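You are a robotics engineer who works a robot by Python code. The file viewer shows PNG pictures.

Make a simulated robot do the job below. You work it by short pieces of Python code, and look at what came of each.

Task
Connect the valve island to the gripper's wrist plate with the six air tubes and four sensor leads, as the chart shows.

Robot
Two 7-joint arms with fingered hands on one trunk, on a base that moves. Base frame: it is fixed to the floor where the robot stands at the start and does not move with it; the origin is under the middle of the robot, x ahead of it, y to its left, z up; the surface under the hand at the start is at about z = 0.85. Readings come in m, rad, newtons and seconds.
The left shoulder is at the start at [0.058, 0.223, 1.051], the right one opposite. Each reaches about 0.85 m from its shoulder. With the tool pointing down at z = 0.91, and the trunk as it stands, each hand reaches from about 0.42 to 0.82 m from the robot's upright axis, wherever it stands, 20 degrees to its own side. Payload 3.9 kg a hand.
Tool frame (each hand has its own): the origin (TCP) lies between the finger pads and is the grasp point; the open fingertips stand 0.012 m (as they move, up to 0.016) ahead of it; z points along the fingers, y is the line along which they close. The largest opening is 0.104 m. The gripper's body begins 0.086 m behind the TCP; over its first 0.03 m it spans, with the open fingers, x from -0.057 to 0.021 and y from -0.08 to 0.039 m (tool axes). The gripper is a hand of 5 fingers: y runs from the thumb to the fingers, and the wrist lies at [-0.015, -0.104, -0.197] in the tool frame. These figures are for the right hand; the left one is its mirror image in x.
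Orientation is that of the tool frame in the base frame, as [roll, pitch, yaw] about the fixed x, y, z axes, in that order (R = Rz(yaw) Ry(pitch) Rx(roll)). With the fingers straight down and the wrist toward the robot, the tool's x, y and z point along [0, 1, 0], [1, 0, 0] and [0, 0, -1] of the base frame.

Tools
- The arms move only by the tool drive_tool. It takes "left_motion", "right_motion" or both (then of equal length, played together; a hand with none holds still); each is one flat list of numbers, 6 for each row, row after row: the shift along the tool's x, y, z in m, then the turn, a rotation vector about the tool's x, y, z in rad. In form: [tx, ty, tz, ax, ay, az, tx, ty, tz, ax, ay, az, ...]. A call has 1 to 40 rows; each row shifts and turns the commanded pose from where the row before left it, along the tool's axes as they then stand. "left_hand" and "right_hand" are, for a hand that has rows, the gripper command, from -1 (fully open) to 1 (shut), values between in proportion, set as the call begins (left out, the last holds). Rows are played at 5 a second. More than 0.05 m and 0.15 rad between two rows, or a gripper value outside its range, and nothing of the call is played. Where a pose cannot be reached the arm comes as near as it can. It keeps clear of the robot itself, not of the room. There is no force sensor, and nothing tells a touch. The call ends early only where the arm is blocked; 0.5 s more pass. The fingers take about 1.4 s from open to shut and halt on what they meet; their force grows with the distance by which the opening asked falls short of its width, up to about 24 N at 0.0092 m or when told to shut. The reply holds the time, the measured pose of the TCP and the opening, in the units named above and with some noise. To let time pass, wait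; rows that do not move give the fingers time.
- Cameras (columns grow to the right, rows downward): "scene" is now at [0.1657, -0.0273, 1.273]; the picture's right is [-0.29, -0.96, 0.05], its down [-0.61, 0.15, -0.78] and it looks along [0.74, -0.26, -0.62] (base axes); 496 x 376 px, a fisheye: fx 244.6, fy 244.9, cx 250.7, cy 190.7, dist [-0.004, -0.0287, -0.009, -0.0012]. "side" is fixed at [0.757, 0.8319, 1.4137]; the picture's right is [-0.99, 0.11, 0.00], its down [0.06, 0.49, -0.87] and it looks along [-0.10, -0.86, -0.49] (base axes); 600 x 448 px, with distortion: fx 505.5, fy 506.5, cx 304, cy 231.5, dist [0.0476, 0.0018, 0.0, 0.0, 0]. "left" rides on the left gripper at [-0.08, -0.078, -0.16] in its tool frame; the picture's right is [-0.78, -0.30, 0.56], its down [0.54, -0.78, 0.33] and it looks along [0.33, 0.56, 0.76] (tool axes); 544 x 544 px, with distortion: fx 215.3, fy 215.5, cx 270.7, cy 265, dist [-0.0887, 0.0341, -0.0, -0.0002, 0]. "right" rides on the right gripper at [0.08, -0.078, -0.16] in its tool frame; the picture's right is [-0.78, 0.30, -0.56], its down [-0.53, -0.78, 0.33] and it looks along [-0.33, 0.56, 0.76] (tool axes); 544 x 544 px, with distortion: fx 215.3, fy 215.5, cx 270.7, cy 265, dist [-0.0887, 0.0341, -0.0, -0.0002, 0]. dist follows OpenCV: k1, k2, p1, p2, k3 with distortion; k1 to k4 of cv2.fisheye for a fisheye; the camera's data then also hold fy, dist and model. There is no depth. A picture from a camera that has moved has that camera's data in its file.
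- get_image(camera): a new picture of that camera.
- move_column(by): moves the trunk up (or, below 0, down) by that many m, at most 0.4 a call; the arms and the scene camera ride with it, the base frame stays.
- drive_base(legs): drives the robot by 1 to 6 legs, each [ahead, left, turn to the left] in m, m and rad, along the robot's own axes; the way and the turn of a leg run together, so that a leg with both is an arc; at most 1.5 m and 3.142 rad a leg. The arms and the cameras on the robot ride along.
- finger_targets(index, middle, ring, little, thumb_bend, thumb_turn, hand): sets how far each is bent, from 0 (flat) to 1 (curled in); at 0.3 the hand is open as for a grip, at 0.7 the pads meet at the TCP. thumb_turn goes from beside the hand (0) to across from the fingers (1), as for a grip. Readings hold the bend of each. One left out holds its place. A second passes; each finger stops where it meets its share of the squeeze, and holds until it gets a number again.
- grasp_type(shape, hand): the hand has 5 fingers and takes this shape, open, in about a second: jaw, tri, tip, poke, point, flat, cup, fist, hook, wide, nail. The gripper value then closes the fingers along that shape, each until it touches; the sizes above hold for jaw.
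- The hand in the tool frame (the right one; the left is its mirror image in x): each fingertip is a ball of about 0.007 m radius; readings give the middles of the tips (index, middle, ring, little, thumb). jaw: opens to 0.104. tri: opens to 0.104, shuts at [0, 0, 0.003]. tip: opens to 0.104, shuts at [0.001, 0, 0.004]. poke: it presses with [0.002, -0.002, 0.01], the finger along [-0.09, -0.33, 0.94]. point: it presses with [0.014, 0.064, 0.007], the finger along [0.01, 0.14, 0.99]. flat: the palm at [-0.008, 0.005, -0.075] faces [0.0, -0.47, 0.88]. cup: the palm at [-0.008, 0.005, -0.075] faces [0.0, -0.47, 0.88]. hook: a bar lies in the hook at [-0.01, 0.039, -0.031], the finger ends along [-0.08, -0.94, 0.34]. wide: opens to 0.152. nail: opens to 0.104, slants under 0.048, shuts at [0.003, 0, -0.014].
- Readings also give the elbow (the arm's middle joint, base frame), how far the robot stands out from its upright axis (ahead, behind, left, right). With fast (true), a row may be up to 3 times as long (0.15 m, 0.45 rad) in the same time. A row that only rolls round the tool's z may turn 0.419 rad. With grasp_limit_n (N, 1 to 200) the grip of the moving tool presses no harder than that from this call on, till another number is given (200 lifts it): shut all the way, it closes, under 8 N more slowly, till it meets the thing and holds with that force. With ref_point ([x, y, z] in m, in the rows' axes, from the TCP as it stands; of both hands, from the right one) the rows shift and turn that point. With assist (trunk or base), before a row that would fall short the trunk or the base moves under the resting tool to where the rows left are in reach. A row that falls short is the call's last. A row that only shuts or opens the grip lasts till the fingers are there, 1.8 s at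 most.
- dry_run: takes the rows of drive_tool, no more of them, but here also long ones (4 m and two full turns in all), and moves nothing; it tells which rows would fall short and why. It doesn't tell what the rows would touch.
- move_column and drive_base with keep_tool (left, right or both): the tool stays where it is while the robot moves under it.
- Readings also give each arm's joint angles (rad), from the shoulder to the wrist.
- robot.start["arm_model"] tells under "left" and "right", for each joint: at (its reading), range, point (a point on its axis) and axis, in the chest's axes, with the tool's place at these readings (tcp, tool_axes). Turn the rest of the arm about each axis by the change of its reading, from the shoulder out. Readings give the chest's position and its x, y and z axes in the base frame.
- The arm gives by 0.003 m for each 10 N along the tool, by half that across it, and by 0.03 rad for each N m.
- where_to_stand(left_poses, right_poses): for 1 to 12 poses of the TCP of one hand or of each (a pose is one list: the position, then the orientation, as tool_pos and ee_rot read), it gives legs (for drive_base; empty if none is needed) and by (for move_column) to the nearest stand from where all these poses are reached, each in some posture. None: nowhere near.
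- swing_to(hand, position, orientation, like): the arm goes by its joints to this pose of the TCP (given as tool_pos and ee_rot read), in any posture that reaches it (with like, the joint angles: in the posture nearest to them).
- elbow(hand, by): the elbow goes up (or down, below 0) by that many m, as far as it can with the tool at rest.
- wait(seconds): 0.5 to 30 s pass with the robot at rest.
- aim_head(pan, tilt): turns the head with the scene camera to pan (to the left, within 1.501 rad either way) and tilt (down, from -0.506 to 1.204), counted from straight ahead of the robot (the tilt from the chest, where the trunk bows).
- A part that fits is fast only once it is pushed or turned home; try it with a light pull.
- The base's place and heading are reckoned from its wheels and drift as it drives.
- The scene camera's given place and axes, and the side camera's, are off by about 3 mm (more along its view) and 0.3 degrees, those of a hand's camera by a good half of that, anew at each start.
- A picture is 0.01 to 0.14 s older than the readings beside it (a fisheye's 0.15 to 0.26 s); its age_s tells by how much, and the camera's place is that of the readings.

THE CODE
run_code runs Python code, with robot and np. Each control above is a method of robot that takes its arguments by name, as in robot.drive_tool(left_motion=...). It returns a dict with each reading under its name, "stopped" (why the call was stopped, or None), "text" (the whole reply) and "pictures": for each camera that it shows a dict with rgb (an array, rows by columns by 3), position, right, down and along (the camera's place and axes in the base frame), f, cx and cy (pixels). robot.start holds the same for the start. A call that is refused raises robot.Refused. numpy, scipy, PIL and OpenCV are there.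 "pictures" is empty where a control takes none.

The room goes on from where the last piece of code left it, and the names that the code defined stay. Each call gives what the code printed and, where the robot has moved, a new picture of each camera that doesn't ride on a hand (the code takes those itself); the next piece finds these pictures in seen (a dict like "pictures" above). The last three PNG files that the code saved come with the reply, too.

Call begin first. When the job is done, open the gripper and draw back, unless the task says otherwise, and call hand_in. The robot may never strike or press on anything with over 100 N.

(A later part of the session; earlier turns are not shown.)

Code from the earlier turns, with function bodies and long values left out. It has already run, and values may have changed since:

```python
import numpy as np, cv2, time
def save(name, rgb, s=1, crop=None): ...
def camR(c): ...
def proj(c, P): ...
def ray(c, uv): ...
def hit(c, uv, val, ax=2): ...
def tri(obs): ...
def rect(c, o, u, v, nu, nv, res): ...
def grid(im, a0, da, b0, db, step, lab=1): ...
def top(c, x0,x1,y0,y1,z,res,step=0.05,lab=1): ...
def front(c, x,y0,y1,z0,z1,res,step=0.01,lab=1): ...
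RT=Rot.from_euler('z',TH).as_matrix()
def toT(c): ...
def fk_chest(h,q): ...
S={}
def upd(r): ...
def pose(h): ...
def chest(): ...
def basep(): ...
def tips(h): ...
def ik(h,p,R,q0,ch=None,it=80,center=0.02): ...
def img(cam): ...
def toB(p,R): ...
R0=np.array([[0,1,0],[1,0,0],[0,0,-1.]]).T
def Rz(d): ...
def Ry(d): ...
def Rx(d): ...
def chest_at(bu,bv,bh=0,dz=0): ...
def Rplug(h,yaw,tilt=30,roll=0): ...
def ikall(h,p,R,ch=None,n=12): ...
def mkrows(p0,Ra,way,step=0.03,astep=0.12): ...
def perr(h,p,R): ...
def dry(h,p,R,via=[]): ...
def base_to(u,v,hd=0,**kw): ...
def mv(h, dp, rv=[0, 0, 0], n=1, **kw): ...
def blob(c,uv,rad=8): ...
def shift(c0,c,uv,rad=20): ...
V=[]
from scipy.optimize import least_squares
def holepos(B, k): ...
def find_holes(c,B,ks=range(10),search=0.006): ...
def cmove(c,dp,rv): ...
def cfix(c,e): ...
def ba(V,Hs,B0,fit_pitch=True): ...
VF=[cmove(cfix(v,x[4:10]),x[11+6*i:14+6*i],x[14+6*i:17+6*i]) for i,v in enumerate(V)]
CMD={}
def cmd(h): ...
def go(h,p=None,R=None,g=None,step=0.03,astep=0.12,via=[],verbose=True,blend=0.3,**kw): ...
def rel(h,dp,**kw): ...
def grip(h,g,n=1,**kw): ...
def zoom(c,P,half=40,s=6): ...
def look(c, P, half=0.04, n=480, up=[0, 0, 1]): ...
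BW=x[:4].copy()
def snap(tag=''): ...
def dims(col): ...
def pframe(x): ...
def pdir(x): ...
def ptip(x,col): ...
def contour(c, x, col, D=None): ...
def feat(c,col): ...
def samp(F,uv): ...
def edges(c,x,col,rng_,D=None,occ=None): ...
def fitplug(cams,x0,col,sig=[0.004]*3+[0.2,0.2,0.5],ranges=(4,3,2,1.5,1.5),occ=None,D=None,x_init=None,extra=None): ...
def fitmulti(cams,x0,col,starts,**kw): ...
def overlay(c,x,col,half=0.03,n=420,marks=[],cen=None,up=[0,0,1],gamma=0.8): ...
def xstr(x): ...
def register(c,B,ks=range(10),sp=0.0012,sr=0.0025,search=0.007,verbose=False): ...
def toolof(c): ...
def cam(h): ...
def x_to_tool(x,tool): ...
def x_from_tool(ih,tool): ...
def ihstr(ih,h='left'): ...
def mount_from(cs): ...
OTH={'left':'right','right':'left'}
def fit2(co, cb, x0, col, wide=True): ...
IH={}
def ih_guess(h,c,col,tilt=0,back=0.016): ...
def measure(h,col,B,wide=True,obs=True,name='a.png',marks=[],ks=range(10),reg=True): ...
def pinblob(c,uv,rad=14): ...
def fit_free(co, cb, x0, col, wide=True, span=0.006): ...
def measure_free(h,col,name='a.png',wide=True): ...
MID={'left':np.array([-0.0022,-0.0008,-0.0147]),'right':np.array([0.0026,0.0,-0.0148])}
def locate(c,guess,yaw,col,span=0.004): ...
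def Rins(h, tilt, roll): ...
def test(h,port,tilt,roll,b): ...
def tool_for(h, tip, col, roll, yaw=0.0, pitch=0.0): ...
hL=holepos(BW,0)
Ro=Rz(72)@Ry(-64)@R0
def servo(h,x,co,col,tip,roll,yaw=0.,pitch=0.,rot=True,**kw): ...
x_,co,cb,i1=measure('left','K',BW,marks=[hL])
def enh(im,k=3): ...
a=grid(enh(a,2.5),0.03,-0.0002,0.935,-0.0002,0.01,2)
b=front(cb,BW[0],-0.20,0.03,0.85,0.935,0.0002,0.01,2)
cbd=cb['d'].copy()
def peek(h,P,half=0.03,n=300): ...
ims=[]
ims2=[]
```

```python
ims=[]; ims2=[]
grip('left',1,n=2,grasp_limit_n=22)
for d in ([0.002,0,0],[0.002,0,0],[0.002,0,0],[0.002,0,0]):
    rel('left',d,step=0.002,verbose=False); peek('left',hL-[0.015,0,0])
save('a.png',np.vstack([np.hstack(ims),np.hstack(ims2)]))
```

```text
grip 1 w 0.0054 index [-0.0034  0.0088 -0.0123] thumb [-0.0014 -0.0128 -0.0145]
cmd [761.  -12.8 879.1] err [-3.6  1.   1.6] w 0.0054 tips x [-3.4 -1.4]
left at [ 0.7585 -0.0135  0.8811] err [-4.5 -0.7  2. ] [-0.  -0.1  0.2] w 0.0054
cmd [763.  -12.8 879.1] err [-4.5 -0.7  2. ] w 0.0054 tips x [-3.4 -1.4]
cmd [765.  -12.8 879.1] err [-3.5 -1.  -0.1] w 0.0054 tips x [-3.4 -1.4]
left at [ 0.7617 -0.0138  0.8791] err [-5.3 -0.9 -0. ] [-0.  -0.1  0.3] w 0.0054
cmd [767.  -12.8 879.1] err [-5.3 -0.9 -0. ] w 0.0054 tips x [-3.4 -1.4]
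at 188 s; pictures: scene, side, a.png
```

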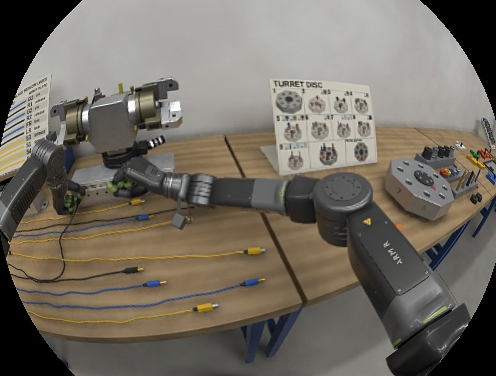

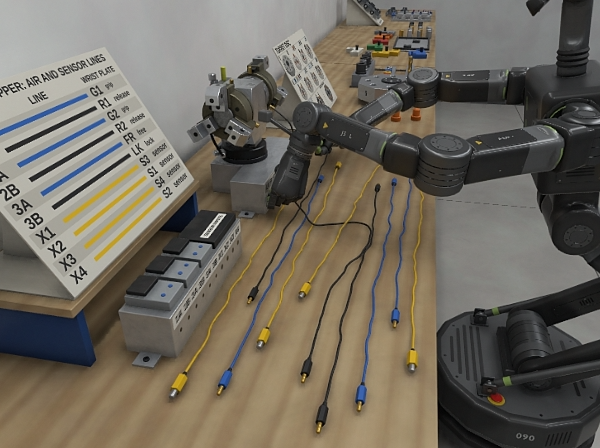

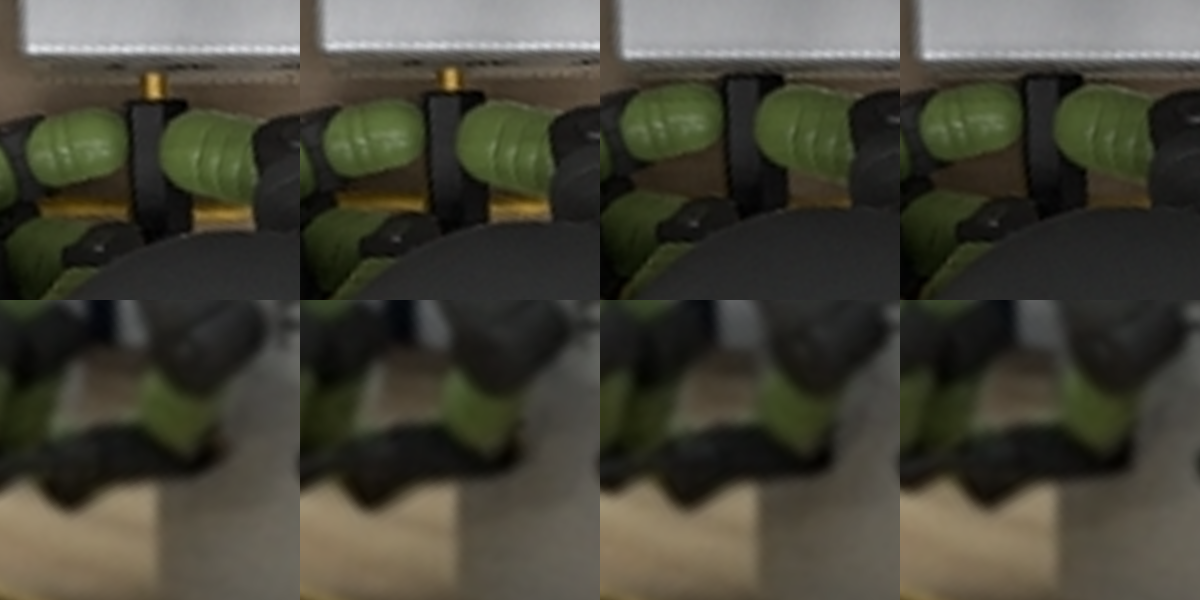

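```python
ims=[]; ims2=[]
rel('left',[-0.004,0,0],step=0.002,verbose=False)
grip('left',1,n=2,grasp_limit_n=6)
rel('left',[-0.003,0,0],step=0.002,verbose=False); peek('left',hL-[0.015,0,0])
grip('left',0.55); peek('left',hL-[0.015,0,0])
R=cmd('left')[1]; upv=np.cross([1,0,0],R[:,1]); upv*=np.sign(upv[2])
rel('left',upv*0.02+[-0.004,0,0],step=0.008); peek('left',hL-[0.015,0,0])
rel('left',[-0.04,0,0.02],step=0.015); peek('left',hL-[0.015,0,0])
save('a.png',np.vstack([np.hstack(ims),np.hstack(ims2)]))
cl=register(cam('left'),BW,range(1,10),verbose=True)
xs,sc=fitplug([cl],np.r_[hL,0,0,0.5],'K',sig=[0.003,0.0003,0.0003,0.1,0.02,0.3]); print(xstr(xs),sc,(xs[:3]-hL)*1000)
```

```text
grip 1 w 0.0052 index [-0.0039  0.0096 -0.0124] thumb [-0.0026 -0.0142 -0.0147]
cmd [760.  -12.8 879.1] err [1.7 0.2 0.1] w 0.0053 tips x [-3.9 -2.6]
grip 0.55 w 0.0244 index [-0.0014  0.0196 -0.0137] thumb [-0.0021 -0.0203 -0.0159]
cmd [760.  -12.8 879.1] err [ 0.3 -1.2  0.5] w 0.0244 tips x [-1.4 -2.1]
left at [ 0.7563 -0.0047  0.8962] err [ 0.3 -1.8 -0.2] [-0.1 -0.1  0.1] w 0.0239
cmd [756.   -2.8 896.4] err [ 0.3 -1.8 -0.2] w 0.0239 tips x [-1.4 -2.1]
left at [ 0.7149 -0.0043  0.9173] err [-1.1 -1.4  0.9] [0.  0.  0.1] w 0.0239
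cmd [716.   -2.8 916.4] err [-1.1 -1.4  0.9] w 0.0239 tips x [-1.4 -2.1]
reg [1, 2, 3, 4, 5, 6, 7] d [-0.2 -0.2 -0.3 -1.   0.3 -1. ] rms 0.1
F [766.3 -11.7 887.9] yaw 1.8 pitch 0.0 roll 33 [74.7208] [-0.0076 -0.4265  0.0133]
at 195 s; pictures: scene, side, a.png
```

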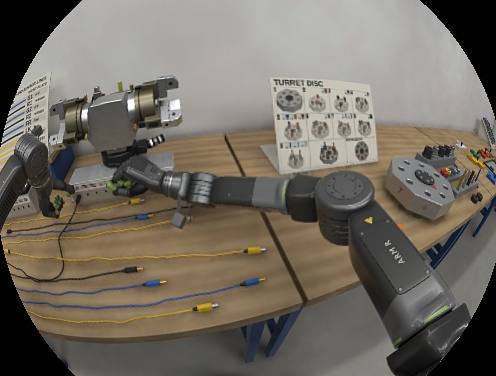

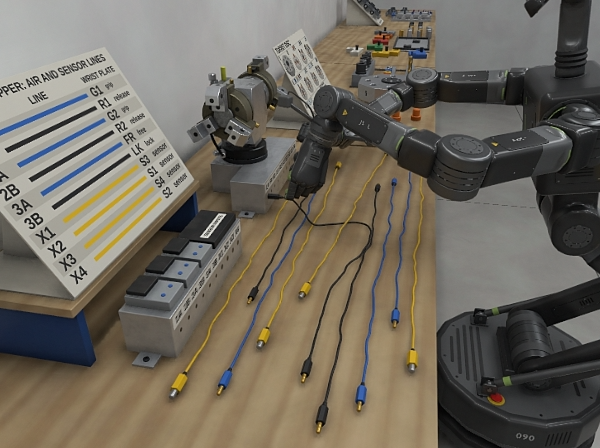

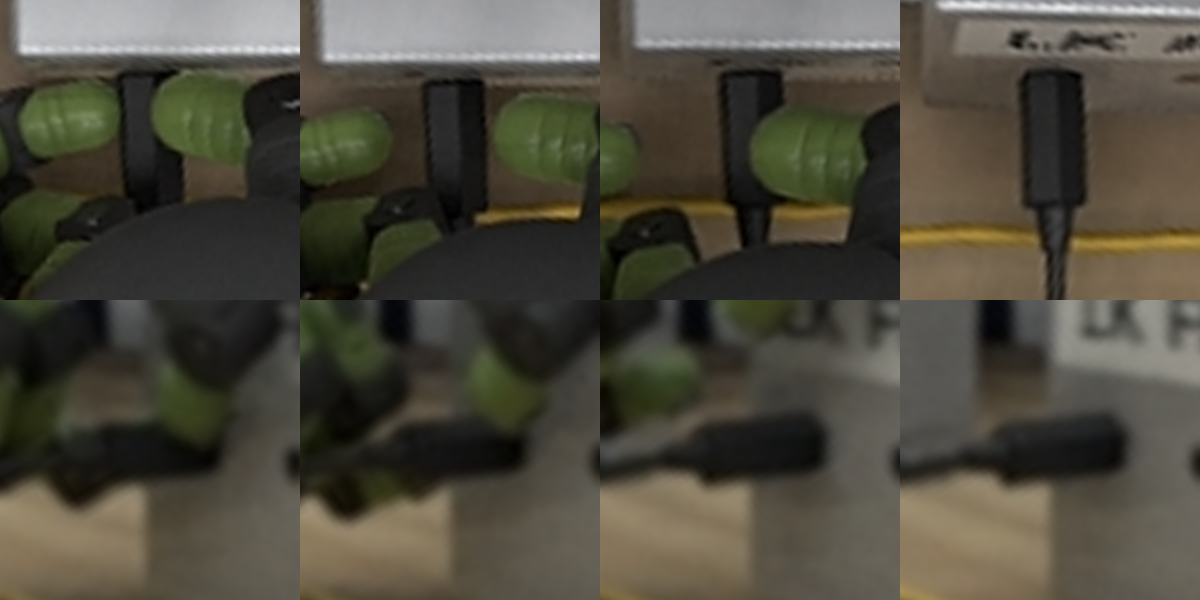

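```python
lib10 = r'''
LABZ=0.028; LRES=0.00025
def faceax(B): return np.array([np.sin(B[3]),-np.cos(B[3]),0]),np.array([0,0,-1.]),np.array([np.cos(B[3]),np.sin(B[3]),0])
def labpos(B,k,du=None):
    ev,ez,n=faceax(B); return holepos(B,k)+[0,0,LABZ]-n*(LABU[0] if du is None else du)
LABU=[0.0]
def patch(c,B,P,wv,wz):
    ev,ez,n=faceax(B); g=rect(c,P-wv*ev-wz*ez,ev,ez,int(round(2*wv/LRES))+1,int(round(2*wz/LRES))+1,LRES).astype(np.float32); return g.mean(2)
def find_labels(c,B,T,search=0.006,thr=0.62):
    out={}; ev,ez,n=faceax(B)
    for k,t in T.items():
        P=labpos(B,k); cs=proj(c,np.array([P+a*0.014*ev+b*0.010*ez for a in(-1,1) for b in (-1,1)]))
        if cs.min()<2 or cs.max()>541: continue
        g=cv2.GaussianBlur(patch(c,B,P,0.014+search,0.0105+search),(0,0),2.5); cc=cv2.matchTemplate(g,t,cv2.TM_CCOEFF_NORMED); j,i=np.unravel_index(cc.argmax(),cc.shape)
        if cc[j,i]<thr or min(i,j)==0 or i==cc.shape[1]-1 or j==cc.shape[0]-1: continue
        di=0.5*(cc[j,i-1]-cc[j,i+1])/(cc[j,i-1]-2*cc[j,i]+cc[j,i+1]); dj=0.5*(cc[j-1,i]-cc[j+1,i])/(cc[j-1,i]-2*cc[j,i]+cc[j+1,i])
        out[k]=(proj(c,P+((i+di)*LRES-search)*ev+((j+dj)*LRES-search)*ez),float(cc[j,i]))
    return out
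def make_templates(cs,B):
    return {k:cv2.GaussianBlur(np.mean([patch(c,B,labpos(B,k),0.014,0.0105) for c in cs],0),(0,0),2.5) for k in range(10)}
TPL={}; FREE={'W':list(range(10)),'V':list(range(10))}; LASTD={}
def blk(B): return 'W' if B[1]<0.25 else 'V'
def register(c,B,ks=None,sp=0.0015,sr=0.0025,search=0.007,verbose=False,d0=None):
    ks=FREE[blk(B)] if ks is None else ks; d0=np.zeros(6) if d0 is None else np.array(d0)
    cc=cmove(c,d0[:3],d0[3:]); n=0; d=d0
    for it in range(3):
        sr_=search if it==0 else 0.004
        h=find_holes(cc,B,ks,sr_); l=find_labels(cc,B,TPL.get(blk(B),{}),sr_)
        n=len(h)+len(l)
        if n==0: break
        Pw=np.array([holepos(B,k) for k in h]+[labpos(B,k) for k in l]); uv=np.array([v[0] for v in h.values()]+[v[0] for v in l.values()])
        sg=np.array([0.1]*len(h)+[0.1 if v[1]>0.85 else 0.25 for v in l.values()])[:,None]
        def f(d): return np.r_[((proj(cmove(c,d[:3],d[3:]),Pw)-uv)/sg).ravel(),(d[:3]-d0[:3])/sp,(d[3:]-d0[3:])/sr]
        s=least_squares(f,d,x_scale=1e-3,loss='soft_l1',f_scale=2); d=s.x; cc=cmove(c,d[:3],d[3:])
    cc=dict(cc); cc['holes']=h; cc['labels']=l; cc['raw']=c; cc['d']=d; cc['n']=n
    if n:
        cc['rms']=float(np.sqrt(np.mean((proj(cc,Pw)-uv)**2)))
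        if verbose: print('reg',c.get('hand',''),'H',''.join(map(str,h)),'L',''.join(map(str,l)),'d',np.round(d*1000,1),'rms',round(cc['rms'],2))
    elif verbose: print('reg: nothing found')
    return cc
'''
open('lib10.py','w').write(lib10); exec(lib10)
TPL['W']=make_templates([VF[0],VF[2]],BW)
# label offset from the face: triangulate
Ls=[find_labels(v,BW,TPL['W']) for v in VF]
Pl=np.array([tri([(v,l[k][0]) for v,l in zip(VF,Ls) if k in l])[0]-labpos(BW,k) for k in range(10)]); print(np.round(Pl*1000,2).T)
LABU[0]=-Pl[:,0].mean(); TPL['W']=make_templates([VF[0],VF[2],VF[3]],BW); FREE['W']=list(range(1,10))
for c in (co['raw'],cb['raw'],V[4]): register(c,BW,verbose=True,d0=[-0.003,-0.005,-0.001,0,0,0] if c.get('hand')=='right' else None)
go('right',[0.60,-0.50,1.02],Rz(50)@Ry(-50)@R0,via=[(np.array([0.66,-0.30,0.98]),Ro)])
go('left',[0.55,-0.12,1.0],Rplug('left',-80,20),via=[(np.array([0.68,-0.02,0.96]),cmd('left')[1])])
cl=register(cam('left'),BW,verbose=True)
save('a.png',np.vstack([top(cl,0.38,0.80,-0.52,0.10,0.853,0.0006),]))
save('b.png',top(img('side'),0.38,0.80,-0.3,0.65,0.853,0.001))
```

```text
[[ 0.22  0.01 -0.13 -0.02  0.15  0.07  0.03  0.1   0.09  0.02]
 [ 0.02  0.06  0.08  0.02  0.03  0.01 -0.04 -0.03 -0.03  0.03]
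 [-0.13 -0.02  0.04 -0.01 -0.09 -0.06  0.02 -0.05 -0.06  0.01]]
reg left H 123456 L 012345 d [ 0.3  0.8 -0.2 -3.1 -0.2 -1.1] rms 0.21
reg right H 123456789 L 0124567 d [-5.9 -7.1 -1.7 -3.3 -1.4 -2.6] rms 0.12
reg  H 12345678 L 01234567 d [ 0.5 -0.2  0.5 -6.  -0.9  0.1] rms 0.09
right at [ 0.5999 -0.5005  1.0203] err [-0.1 -0.5  0.3] [ 0.  -0.1  0. ] w 0.0
left at [ 0.5497 -0.1228  1.0015] err [-0.3 -2.8  1.5] [0.2 0.1 0.3] w 0.0239
reg left H 123456789 L 123456789 d [ 0.9 -0.  -0.3 -1.4  0.3  0.2] rms 0.06
at 203 s; pictures: scene, side, a.png, b.png
```

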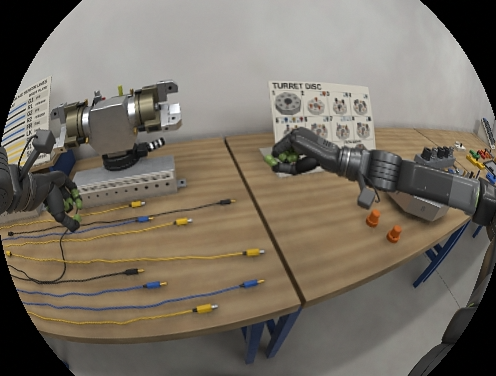

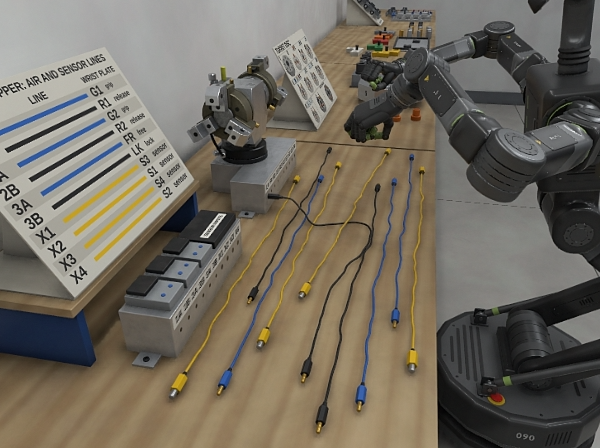

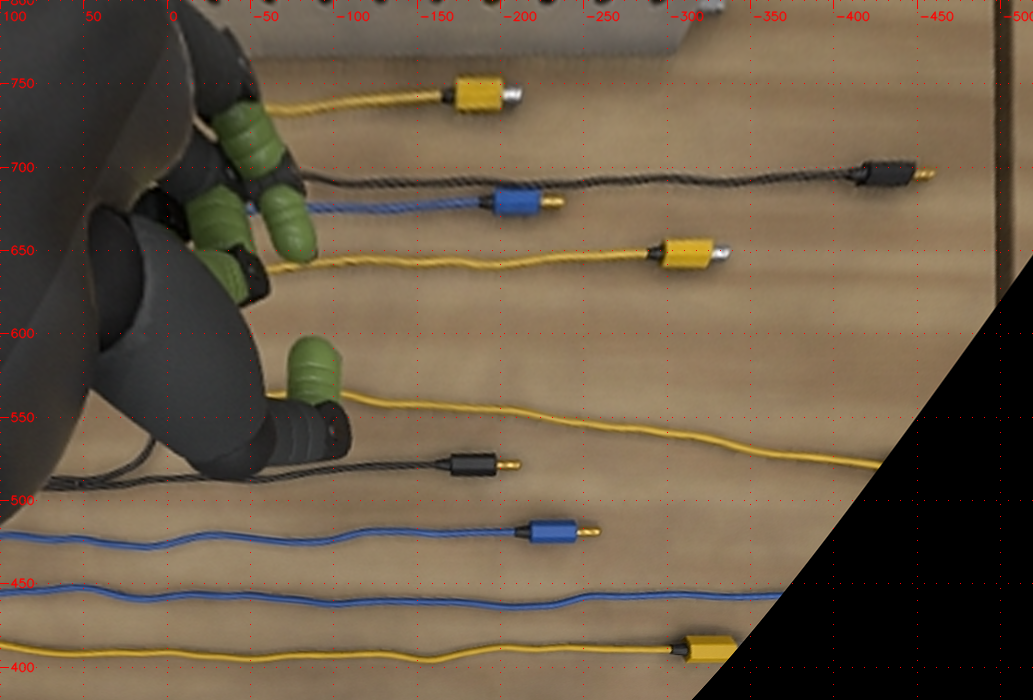

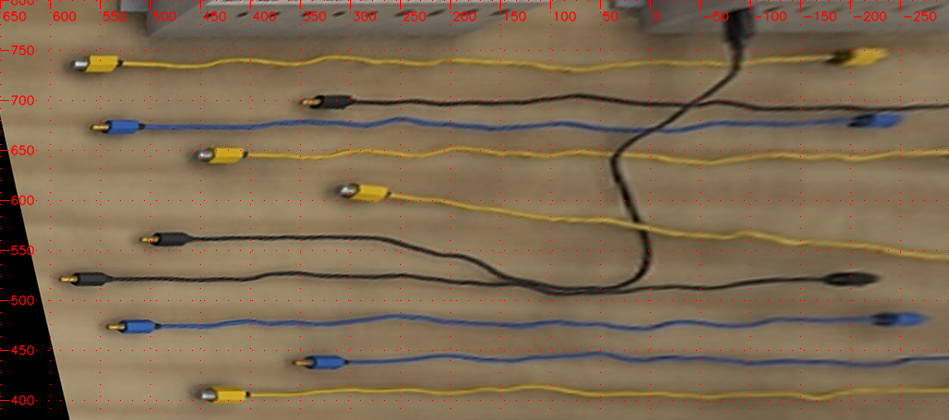

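```python
lib11 = r'''
ZT={'left':0.858,'right':0.858}
def pinchpose(h,P,yaw,tilt,z=None):
    R=Rplug(h,yaw,tilt); P=np.array([P[0],P[1],ZT[h] if z is None else z]); return P-R@MID[h],R
def hover(h,g,yaw,col,tilt,via=[],back=0.045,up=0.045,span=0.004):
    d=Rz(yaw)[:,0]; p,R=pinchpose(h,np.array([g[0],g[1],0])-d*back,yaw,tilt,ZT[h]+up)
    go(h,p,R,g=0.5 if col!='Y' else 0.44,via=via,verbose=False,grasp_limit_n=5)
    c=cam(h); x,sc=locate(c,g,yaw,col,span); print('plug',xstr(x),'score',np.round(sc))
    return x,sc[0],c
def grab(h,x,col,tilt,back=0.0195,lift=0.03,press=0.001):
    yaw=np.degrees(x[3]); p,R=pinchpose(h,x[:3]-pdir(x)*back,yaw,tilt)
    go(h,p+[0,0,0.016],R,step=0.015,verbose=False,blend=0.5)
    c0=cam(h)
    go(h,p-[0,0,press],R,step=0.005,verbose=False,blend=0); e,_=perr(h,p,R); print('down err',np.round(e,1),'tips z',np.round(tips(h)[[0,4],2]*1000,1))
    c1=cam(h); grip(h,1,grasp_limit_n=5)
    rel(h,[0,0,lift],step=0.008,verbose=False); c2=cam(h); IH.pop(h,None); print('held w',S[h+'_grip_width'])
    m=lambda c: c['tool'][0]+c['tool'][1]@MID[h]
    return [look(c,m(c)+pdir(x)*0.006,0.036,330,up=pdir(x)) for c in (c1,c2)]
'''
open('lib11.py','w').write(lib11); exec(lib11)
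xb,sc,c=hover('left',[0.481,-0.246],-90,'B',18)
print(S['left_joint angles'])
i0=[overlay(c,xb,'B',0.036,330,up=pdir(xb))]
if sc>45: i0+=grab('left',xb,'B',18)
save('a.png',np.hstack(i0))
```

```text
plug F [ 481.8 -243.7  855. ] yaw -89.5 pitch -0.1 roll -2 score [89.]
[1.646, 0.929, -1.429, 2.374, 0.967, -1.311, 1.606]
down err [-0.3  0.3  0.5] tips z [857.8 859.6]
grip 1 w 0.0154 index [-0.0032  0.0136 -0.0141] thumb [-0.0021 -0.0156 -0.015 ]
held w 0.0085
at 210 s; pictures: scene, side, a.png
```

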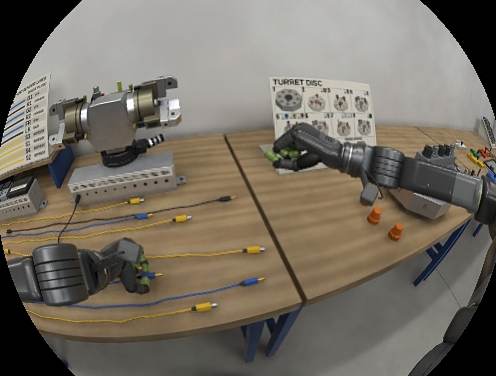

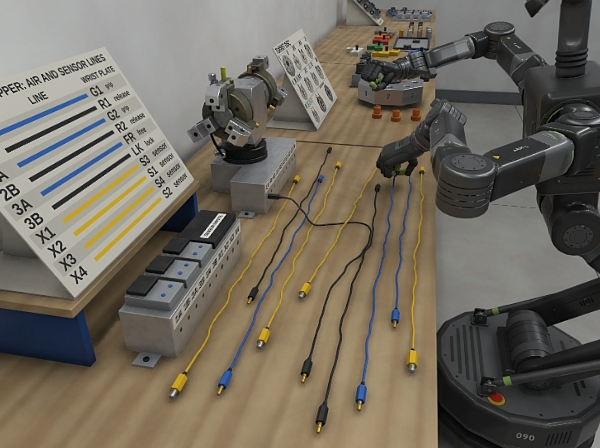

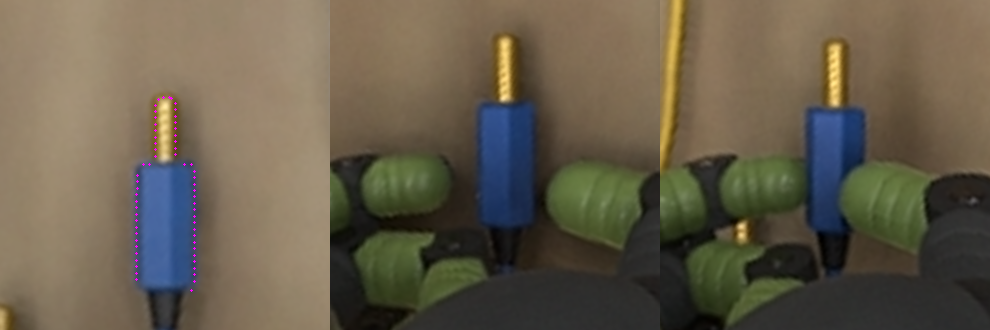

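```python
def reseat(h,P,yaw,tilt=35,lift=0.03):
    p,R=pinchpose(h,P,yaw,tilt)
    go(h,p+[0,0,0.03],R,step=0.02,astep=0.1,verbose=False,blend=0.5)
    go(h,p+[0,0,0.001],R,step=0.005,verbose=False,blend=0); e,_=perr(h,p,R); print('reseat err',np.round(e,1),'w',S[h+'_grip_width'])
    rel(h,[0,0,lift],step=0.008,verbose=False); print('w',S[h+'_grip_width']); IH.pop(h,None)
reseat('left',[0.59,-0.21],-70)
def station(h,P,yaw,tilt,roll):
    R=Rplug(h,yaw,tilt,(-roll if h=='left' else roll)); return np.array(P)-R@MID[h],R
ps,Rs=station('left',[0.595,-0.23,0.915],-35,28,25)
go('left',ps,Rs,step=0.02,astep=0.1)
Ro=Rz(62)@Ry(-72)@R0; po=np.array([0.69,-0.30,0.975])
go('right',po,Ro)
print(S['right_joint angles'],RT.T@np.array(S['right_elbow']))
D0={'left':np.zeros(6),'right':np.array([-0.004,-0.006,-0.001,-0.002,0,0])}
def measure(h,col,B,wide=True,obs=True,name='a.png',marks=[],tilt=27,n=400):
    co=register(cam(h),B,verbose=True,d0=D0[h]); cb=None
    if obs: cb=register(cam(OTH[h]),B,verbose=True,d0=D0[OTH[h]],sp=0.003,sr=0.004)
    tl=toolof(co); x0=x_from_tool(IH[h] if h in IH else ih_guess(h,co,col,tilt,0.018),tl)
    x,sc=fit2(co,cb,x0,col,wide); ih=x_to_tool(x,tl)
    if obs: IH[h]=ih
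    m=(co['tips'][0]+co['tips'][4])/2; d=ih[1][:,0]; w=ih[0]-m; perp=w-d*(w@d)
    print(xstr(x),'tip',np.round(ptip(x,col)*1000,1),'score',np.round(sc),ihstr(ih,h),'w',S[h+'_grip_width'],'along %.1f'%(w@d*1000),'perp',np.round(perp*1000,1))
    ims=[overlay(c,x,col,marks=marks,n=n) for c in (co,cb) if c is not None]
    if name: save(name,np.hstack(ims))
    return x,co,cb,ims
x_,co,cb,i1=measure('left','B',BW)
save('b.png',np.hstack([co['rgb'],cb['rgb']]))
```

```text
reseat err [-0.5  0.5  2.1] w 0.0085
w 0.0084
left at [ 0.5962 -0.237   0.904 ] err [0.1 0.1 2. ] [0.3 0.2 0.1] w 0.0084
right at [ 0.6899 -0.3007  0.9752] err [-0.1 -0.7  0.2] [ 0.1 -0.1 -0. ] w 0.0
[1.627, 0.623, -1.752, 1.435, -2.035, -0.642, -2.728] [ 0.3881 -0.7037  1.0171]
reg left H 123456789 L 0123456789 d [-0.   0.   0.4 -1.6 -2.4 -1.5] rms 0.08
reg right H 123456789 L 0123456789 d [-4.5 -4.9 -3.4 -3.  -4.  -1.1] rms 0.06
F [ 608.8 -243.   914.2] yaw -33.5 pitch 6.3 roll 27 tip [ 621.2 -251.2  915.8] score [62. 69.] in hand F [-17.9  -3.1  -2.3] tilt 21.5 side -1.3 w 0.0084 along 18.9 perp [ 2.2 -0.8  5.6]
at 218 s; pictures: scene, side, a.png, b.png
```

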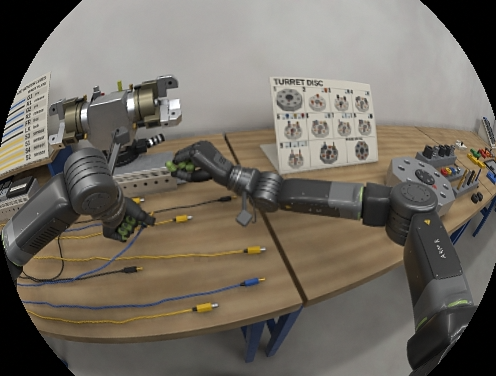

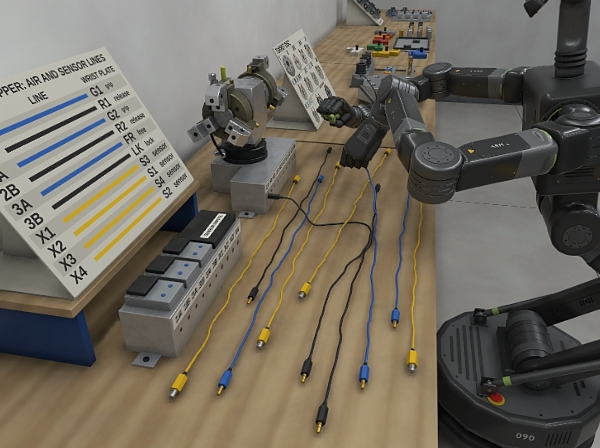

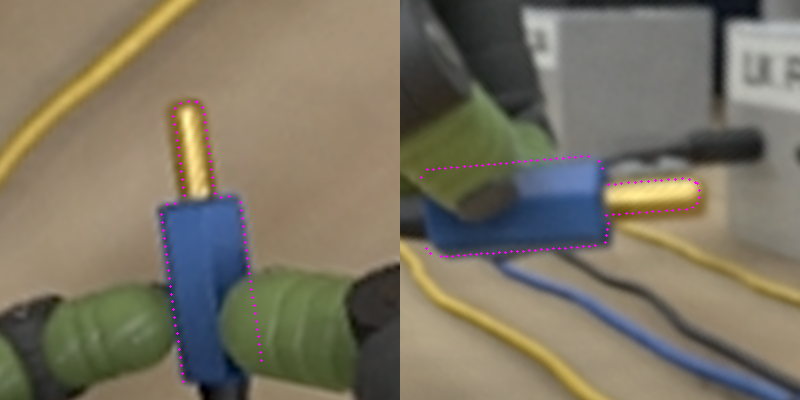

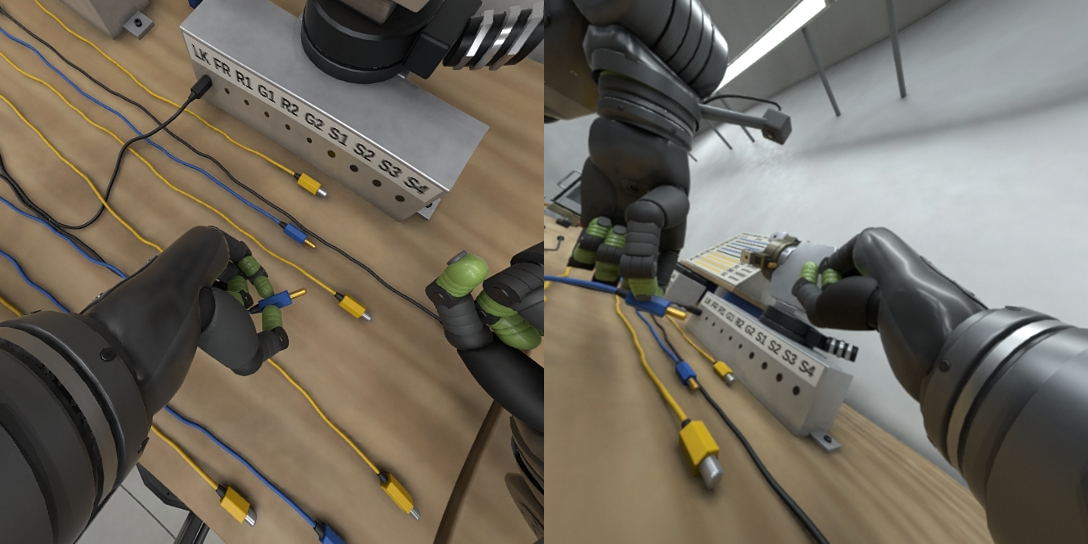

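```python
lib12 = r'''
def own(h,col,B,verbose=True,update=True):
    co=register(cam(h),B,verbose=verbose,d0=D0[h]); tl=toolof(co); x0=x_from_tool(IH[h],tl)
    # prior: the pinch point stays, the plug may pivot about it and slide a little
    d0=pdir(x0); m=tl[0]+tl[1]@((co['tips'][0]+co['tips'][4])/2); s0=(x0[:3]-m)@d0; P0=x0[:3]-d0*s0; ya=tl[1][:,1]; za=np.cross(d0,ya)
    def extra(z):
        d=pdir(z); w=z[:3]-P0; w=w-d*(w@d)
        return np.array([w@za/0.00015,w@ya/0.0008,(d-d0)@za/0.02,(d-d0)@ya/0.015])*0.5
    x,sc=fitplug([co],x0,col,sig=[0.003]*3+[0.2,0.2,0.3],ranges=(3,2,1.5,1.5),extra=extra)
    ih=x_to_tool(x,tl); dt=(ptip(x,col)-ptip(x0,col))*1000
    if verbose: print(' own',xstr(x),'score %d'%sc[0],ihstr(ih,h),'tip moved',np.round(tl[1].T@dt,1),'w',S[h+'_grip_width'])
    if update: IH[h]=ih
    return x,co,sc[0]
'''
open('lib12.py','w').write(lib12); exec(lib12)
hF=holepos(BW,1)
p2,R2=tool_for('left',hF+[-0.04,0,0.012],'B',-17,0.4)
print(dry('left',p2,R2))
go('right',[0.66,-0.45,1.0],Ro,verbose=False)
go('left',p2,R2,via=[tool_for('left',[0.67,-0.12,0.93],'B',5,-15)],step=0.02,astep=0.1)
print(S['left_joint angles'],RT.T@np.array(S['left_elbow']))
x_,co,sc=own('left','B',BW); print('tip-hole',(ptip(x_,'B')-hF)*1000)
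save('a.png',np.hstack([co['rgb'],overlay(co,x_,'B',0.05,544,marks=[hF],up=[1,0,0])]))
```

```text
every row is in reach
left fingertips at the last pose, as now bent (base frame): [[0.642, -0.259, 0.907], [0.612, -0.272, 0.934], [0.593, -0.27, 0.934], [0.581, -0.267, 0.935], [0.634, -0.28, 0.901]]
left at [ 0.6952 -0.0354  0.8931] err [-0.4  0.9  0.7] [-0.1  0.2 -0. ] w 0.0063
[1.854, 0.433, -1.805, 1.382, 0.85, -1.96, 2.491] [0.412  0.0364 1.0809]
reg left H 12345 L 01234 d [ 0.5  0.3  1.3 -0.8  0.1 -1.5] rms 0.02
 own F [710.2 -37.6 899.9] yaw 13.9 pitch -2.7 roll 66 score 70 in hand F [-17.2  -0.5  -0.4] tilt 28.0 side 11.0 tip moved [1.7 5.7 3.3] w 0.0063
tip-hole [-41.8087   7.2054  11.2352]
at 224 s; pictures: scene, side, a.png
```

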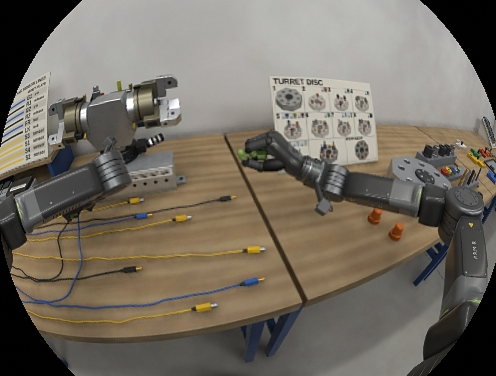

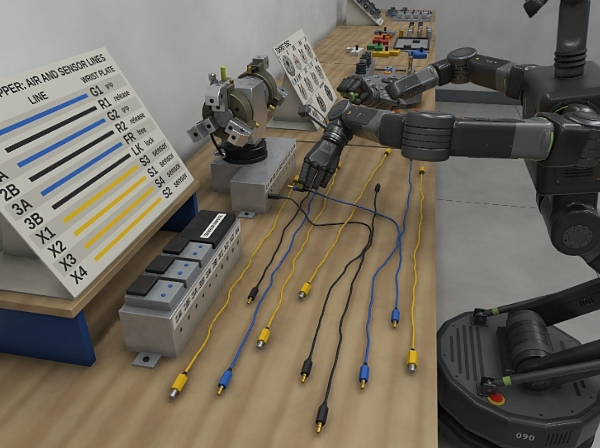

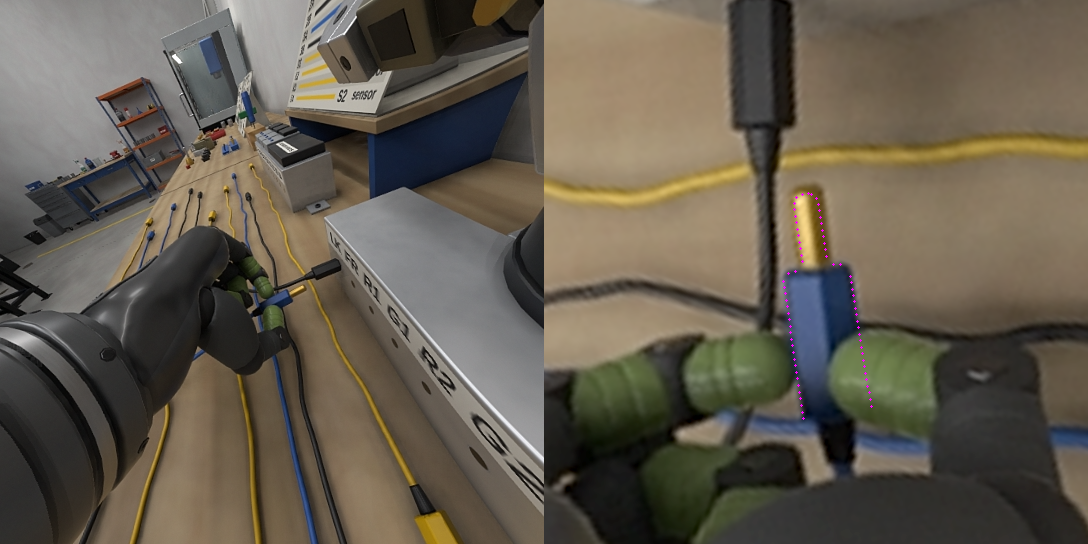

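```python
grip('left',1,n=3,grasp_limit_n=14)
x_,co,sc=own('left','B',BW)
def avg(camn,n=6):
    cs=[img(camn) for i in range(n)]; c=dict(cs[-1]); c['rgb']=np.clip(np.mean([k['rgb'].astype(np.float32) for k in cs],0)+0.5,0,255).astype(np.uint8); c['hand']=camn; return c
sd=avg('side'); sn=avg('scene',2)
save('a.png',np.hstack([overlay(sd,x_,'B',0.06,600,marks=[holepos(BW,k) for k in range(4)]),overlay(sn,x_,'B',0.06,600,marks=[hF])]))
save('b.png',front(sd,0.767,-0.33,0.03,0.85,0.94,0.0003,0.01,2))
```

```text
grip 1 w 0.0056 index [-0.0032  0.0089 -0.0135] thumb [-0.0029 -0.0133 -0.015 ]
reg left H 12345 L 01234 d [-0.4  0.7  0.9 -1.7 -0.7  0.8] rms 0.03
 own F [709.8 -36.9 900. ] yaw 13.7 pitch -2.9 roll 66 score 67 in hand F [-17.1  -0.6  -0.4] tilt 28.2 side 10.8 tip moved [ 0.1 -0.2  0.1] w 0.0056
at 225 s; pictures: scene, side, a.png, b.png
```

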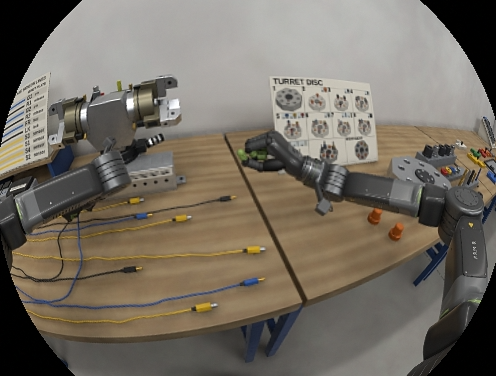

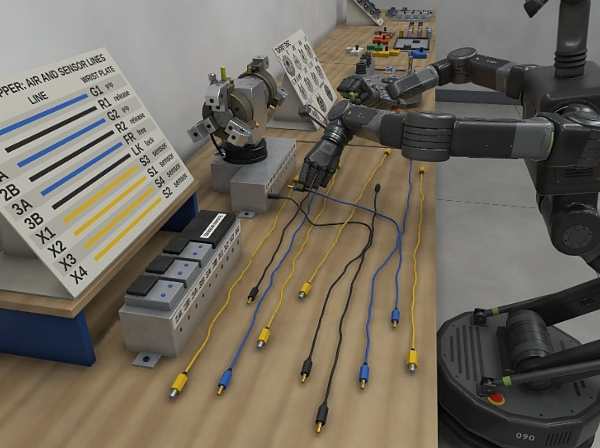

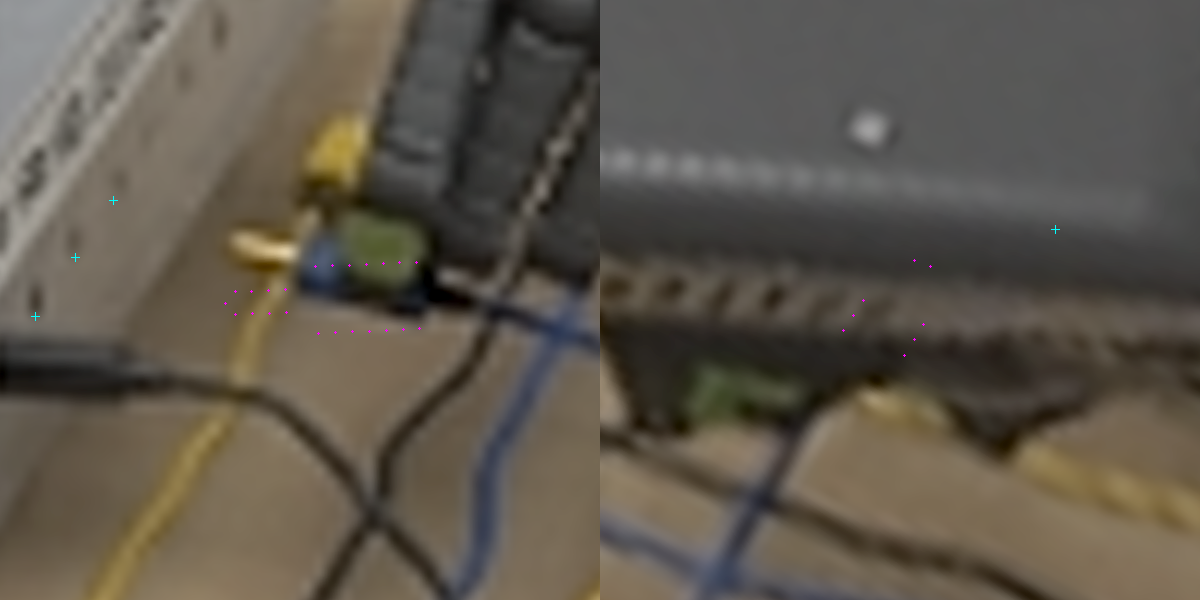

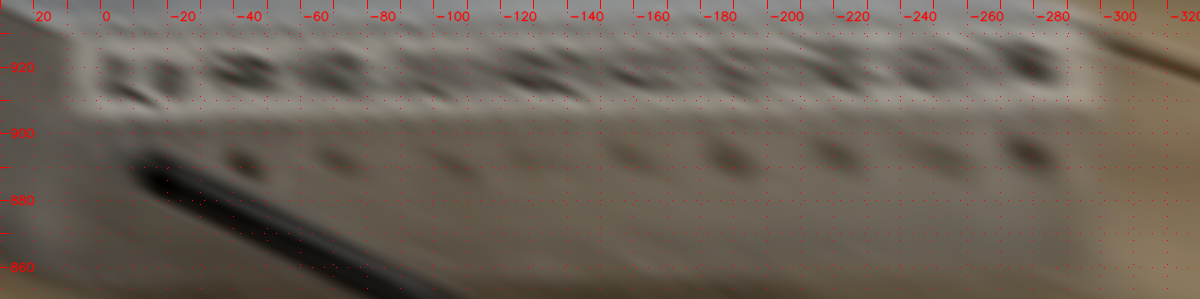

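```python
def reseat_top(h,v,B,tilt=42,force=16,u=None):
    p,R=pinchpose(h,[B[0]+0.020 if u is None else u,v],0,tilt,ZT[h]+0.080)
    pc,Rc=cmd(h)
    go(h,p+[0,0,0.022],R,via=[(np.array([pc[0],pc[1],max(pc[2],0.92)]),Rc),(p+[-0.06,0,0.025],R)],step=0.015,astep=0.1,verbose=False,blend=0.5)
    grip(h,1,n=2,grasp_limit_n=5)
    go(h,p+[0,0,0.002],R,step=0.004,verbose=False,blend=0); e,_=perr(h,p,R); print('reseat err',np.round(e,1),'w',S[h+'_grip_width'])
    c=cam(h)
    grip(h,1,n=3,grasp_limit_n=force)
    rel(h,[0,0,0.015],step=0.005,verbose=False); IH.pop(h,None)
    return c,cam(h)
c1,c2=reseat_top('left',-0.045,BW)
print(S['left_joint angles'],S['left_grip_width'])
sd=avg('side',2); m=tips('left')[[0,4]].mean(0)
save('a.png',np.hstack([look(c1,m-[0,0,0.015],0.04,400,up=[1,0,0]),look(c2,m,0.04,400,up=[1,0,0]),look(sd,m,0.06,400)]))
```

```text
grip 1 w 0.0052 index [-0.0036  0.0089 -0.0121] thumb [-0.004  -0.0139 -0.0148]
reseat err [-2.1 -1.2  4.6] w 0.0053
grip 1 w 0.0052 index [-0.0036  0.0089 -0.0121] thumb [-0.0022 -0.0137 -0.0143]
[1.878, 0.445, -1.728, 1.196, 0.785, -1.552, 2.594] 0.005
at 232 s; pictures: scene, side, a.png
```

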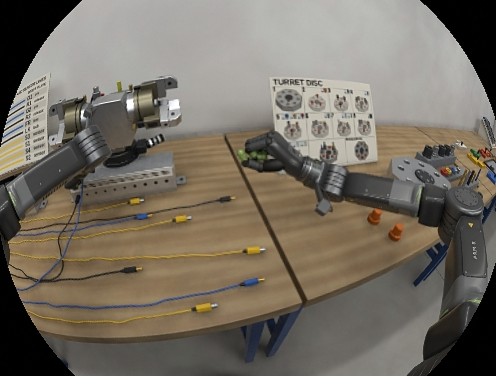

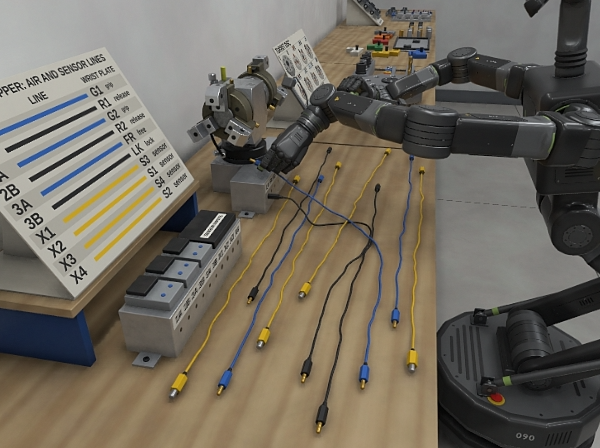

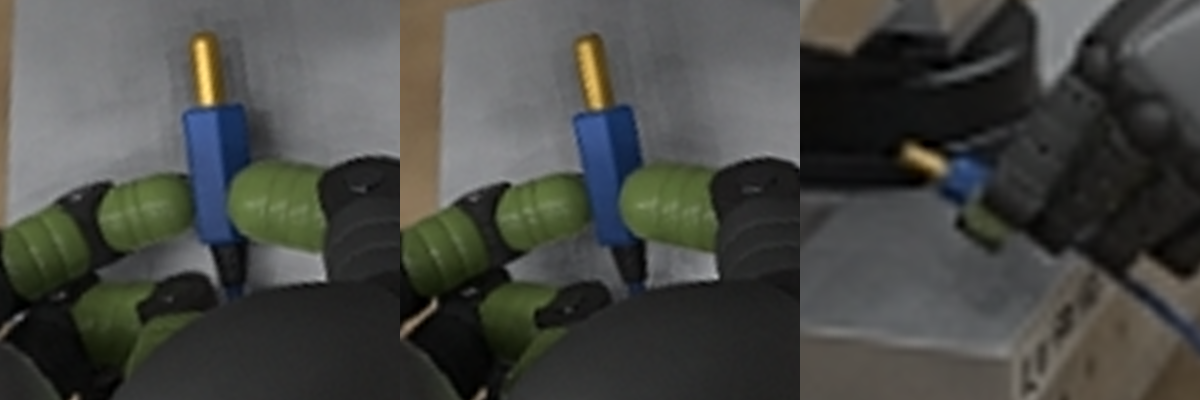

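```python
def putdown(h,P,yaw,tilt=15,via=[],col='B'):
    p,R=pinchpose(h,P,yaw,tilt)
    go(h,p+[0,0,0.03],R,via=via,step=0.02,astep=0.1,verbose=False,blend=0.5)
    go(h,p+[0,0,0.004],R,step=0.006,verbose=False,blend=0)
    grip(h,0.5 if col!='Y' else 0.44,grasp_limit_n=5); rel(h,[0,0,0.025],step=0.012,verbose=False); IH.pop(h,None)
pc,Rc=cmd('left')
putdown('left',[0.595,-0.205],-70,via=[(pc+[-0.07,-0.02,0],Rc)])
d=Rz(-70)[:,0]
xb,sc,c=hover('left',np.array([0.595,-0.205])+d[:2]*0.019,-70,'B',38,span=0.006)
save('a.png',np.hstack([overlay(c,xb,'B',0.036,450,up=pdir(xb)),top(c,0.48,0.705,-0.33,-0.05,0.853,0.0005)[:450]]))
```

```text
grip 0.5 w 0.0266 index [-0.0022  0.0205 -0.0136] thumb [-0.002  -0.021  -0.0153]
plug F [ 601.5 -226.   855. ] yaw -66.3 pitch -0.0 roll -3 score [84.]
Traceback (most recent call last):
  File "code42", line 11, in <module>
    save('a.png',np.hstack([overlay(c,xb,'B',0.036,450,up=pdir(xb)),top(c,0.48,0.705,-0.33,-0.05,0.853,0.0005)[:450]]))
                 ~~~~~~~~~^^^^^^^^^^^^^^^^^^^^^^^^^^^^^^^^^^^^^^^^^^^^^^^^^^^^^^^^^^^^^^^^^^^^^^^^^^^^^^^^^^^^^^^^^^^^
ValueError: all the input array dimensions except for the concatenation axis must match exactly, but along dimension 0, the array at index 0 has size 450 and the array at index 1 has size 449
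at 241 s; pictures: scene, side
```

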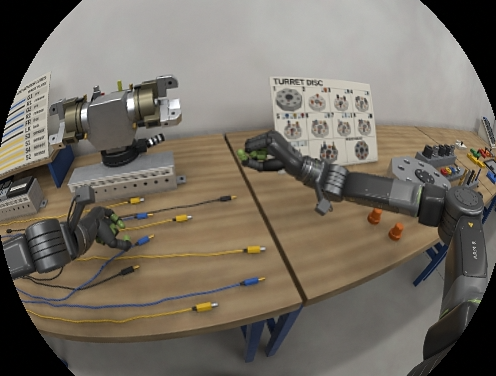

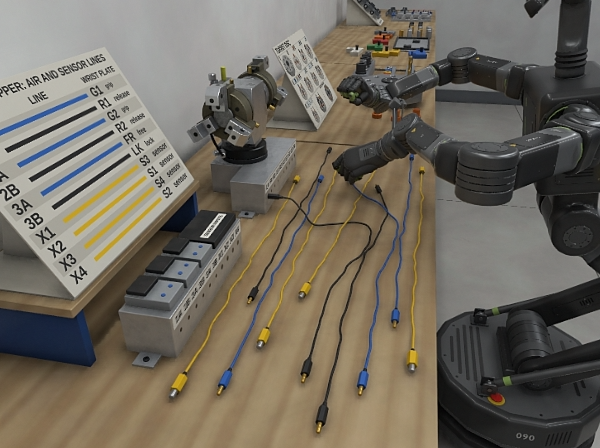

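```python
def hs(ims):
    H=max(i.shape[0] for i in ims); return np.hstack([np.pad(i,((0,H-i.shape[0]),(0,0),(0,0))) for i in ims])
def vs(ims):
    W=max(i.shape[1] for i in ims); return np.vstack([np.pad(i,((0,0),(0,W-i.shape[1]),(0,0))) for i in ims])
i0=grab('left',xb,'B',38,back=0.018,press=-0.001,lift=0.012)
grip('left',1,n=3,grasp_limit_n=14)
ps,Rs=station('left',[0.595,-0.23,0.915],-35,33,25)
go('left',ps,Rs,via=[(cmd('left')[0]+[0,0,0.02],cmd('left')[1])],step=0.02,astep=0.1)
go('right',po,Ro)
x_,co,cb,i1=measure('left','B',BW,n=330,tilt=30)
save('a.png',hs(i0+i1))
```

```text
down err [0.5 0.9 3.5] tips z [860.9 861.7]
grip 1 w 0.0046 index [-0.0038  0.0095 -0.0116] thumb [-0.0035 -0.0138 -0.014 ]
held w 0.0057
grip 1 w 0.0052 index [-0.003   0.009  -0.0134] thumb [-0.0014 -0.014  -0.0146]
left at [ 0.5966 -0.2379  0.9029] err [-0.6 -0.3  0.5] [ 0.1 -0.1  0.2] w 0.0051
right at [ 0.6902 -0.2999  0.9758] err [0.2 0.1 0.8] [ 0.1 -0.   0.2] w 0.0
reg left H 123456789 L 0123456789 d [-0.4 -0.2  0.3 -1.9 -0.4 -0.9] rms 0.08
reg right H 123456789 L 0123456789 d [-5.2 -5.  -3.1 -4.5 -4.5  0.3] rms 0.06
F [ 606.4 -242.1  912.2] yaw -32.0 pitch 6.8 roll -26 tip [ 619. -250.  914.] score [67. 70.] in hand F [-14.2  -3.6  -2.1] tilt 25.9 side -0.0 w 0.0051 along 15.1 perp [ 2.4 -1.1  5. ]
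at 251 s; pictures: scene, side, a.png
```

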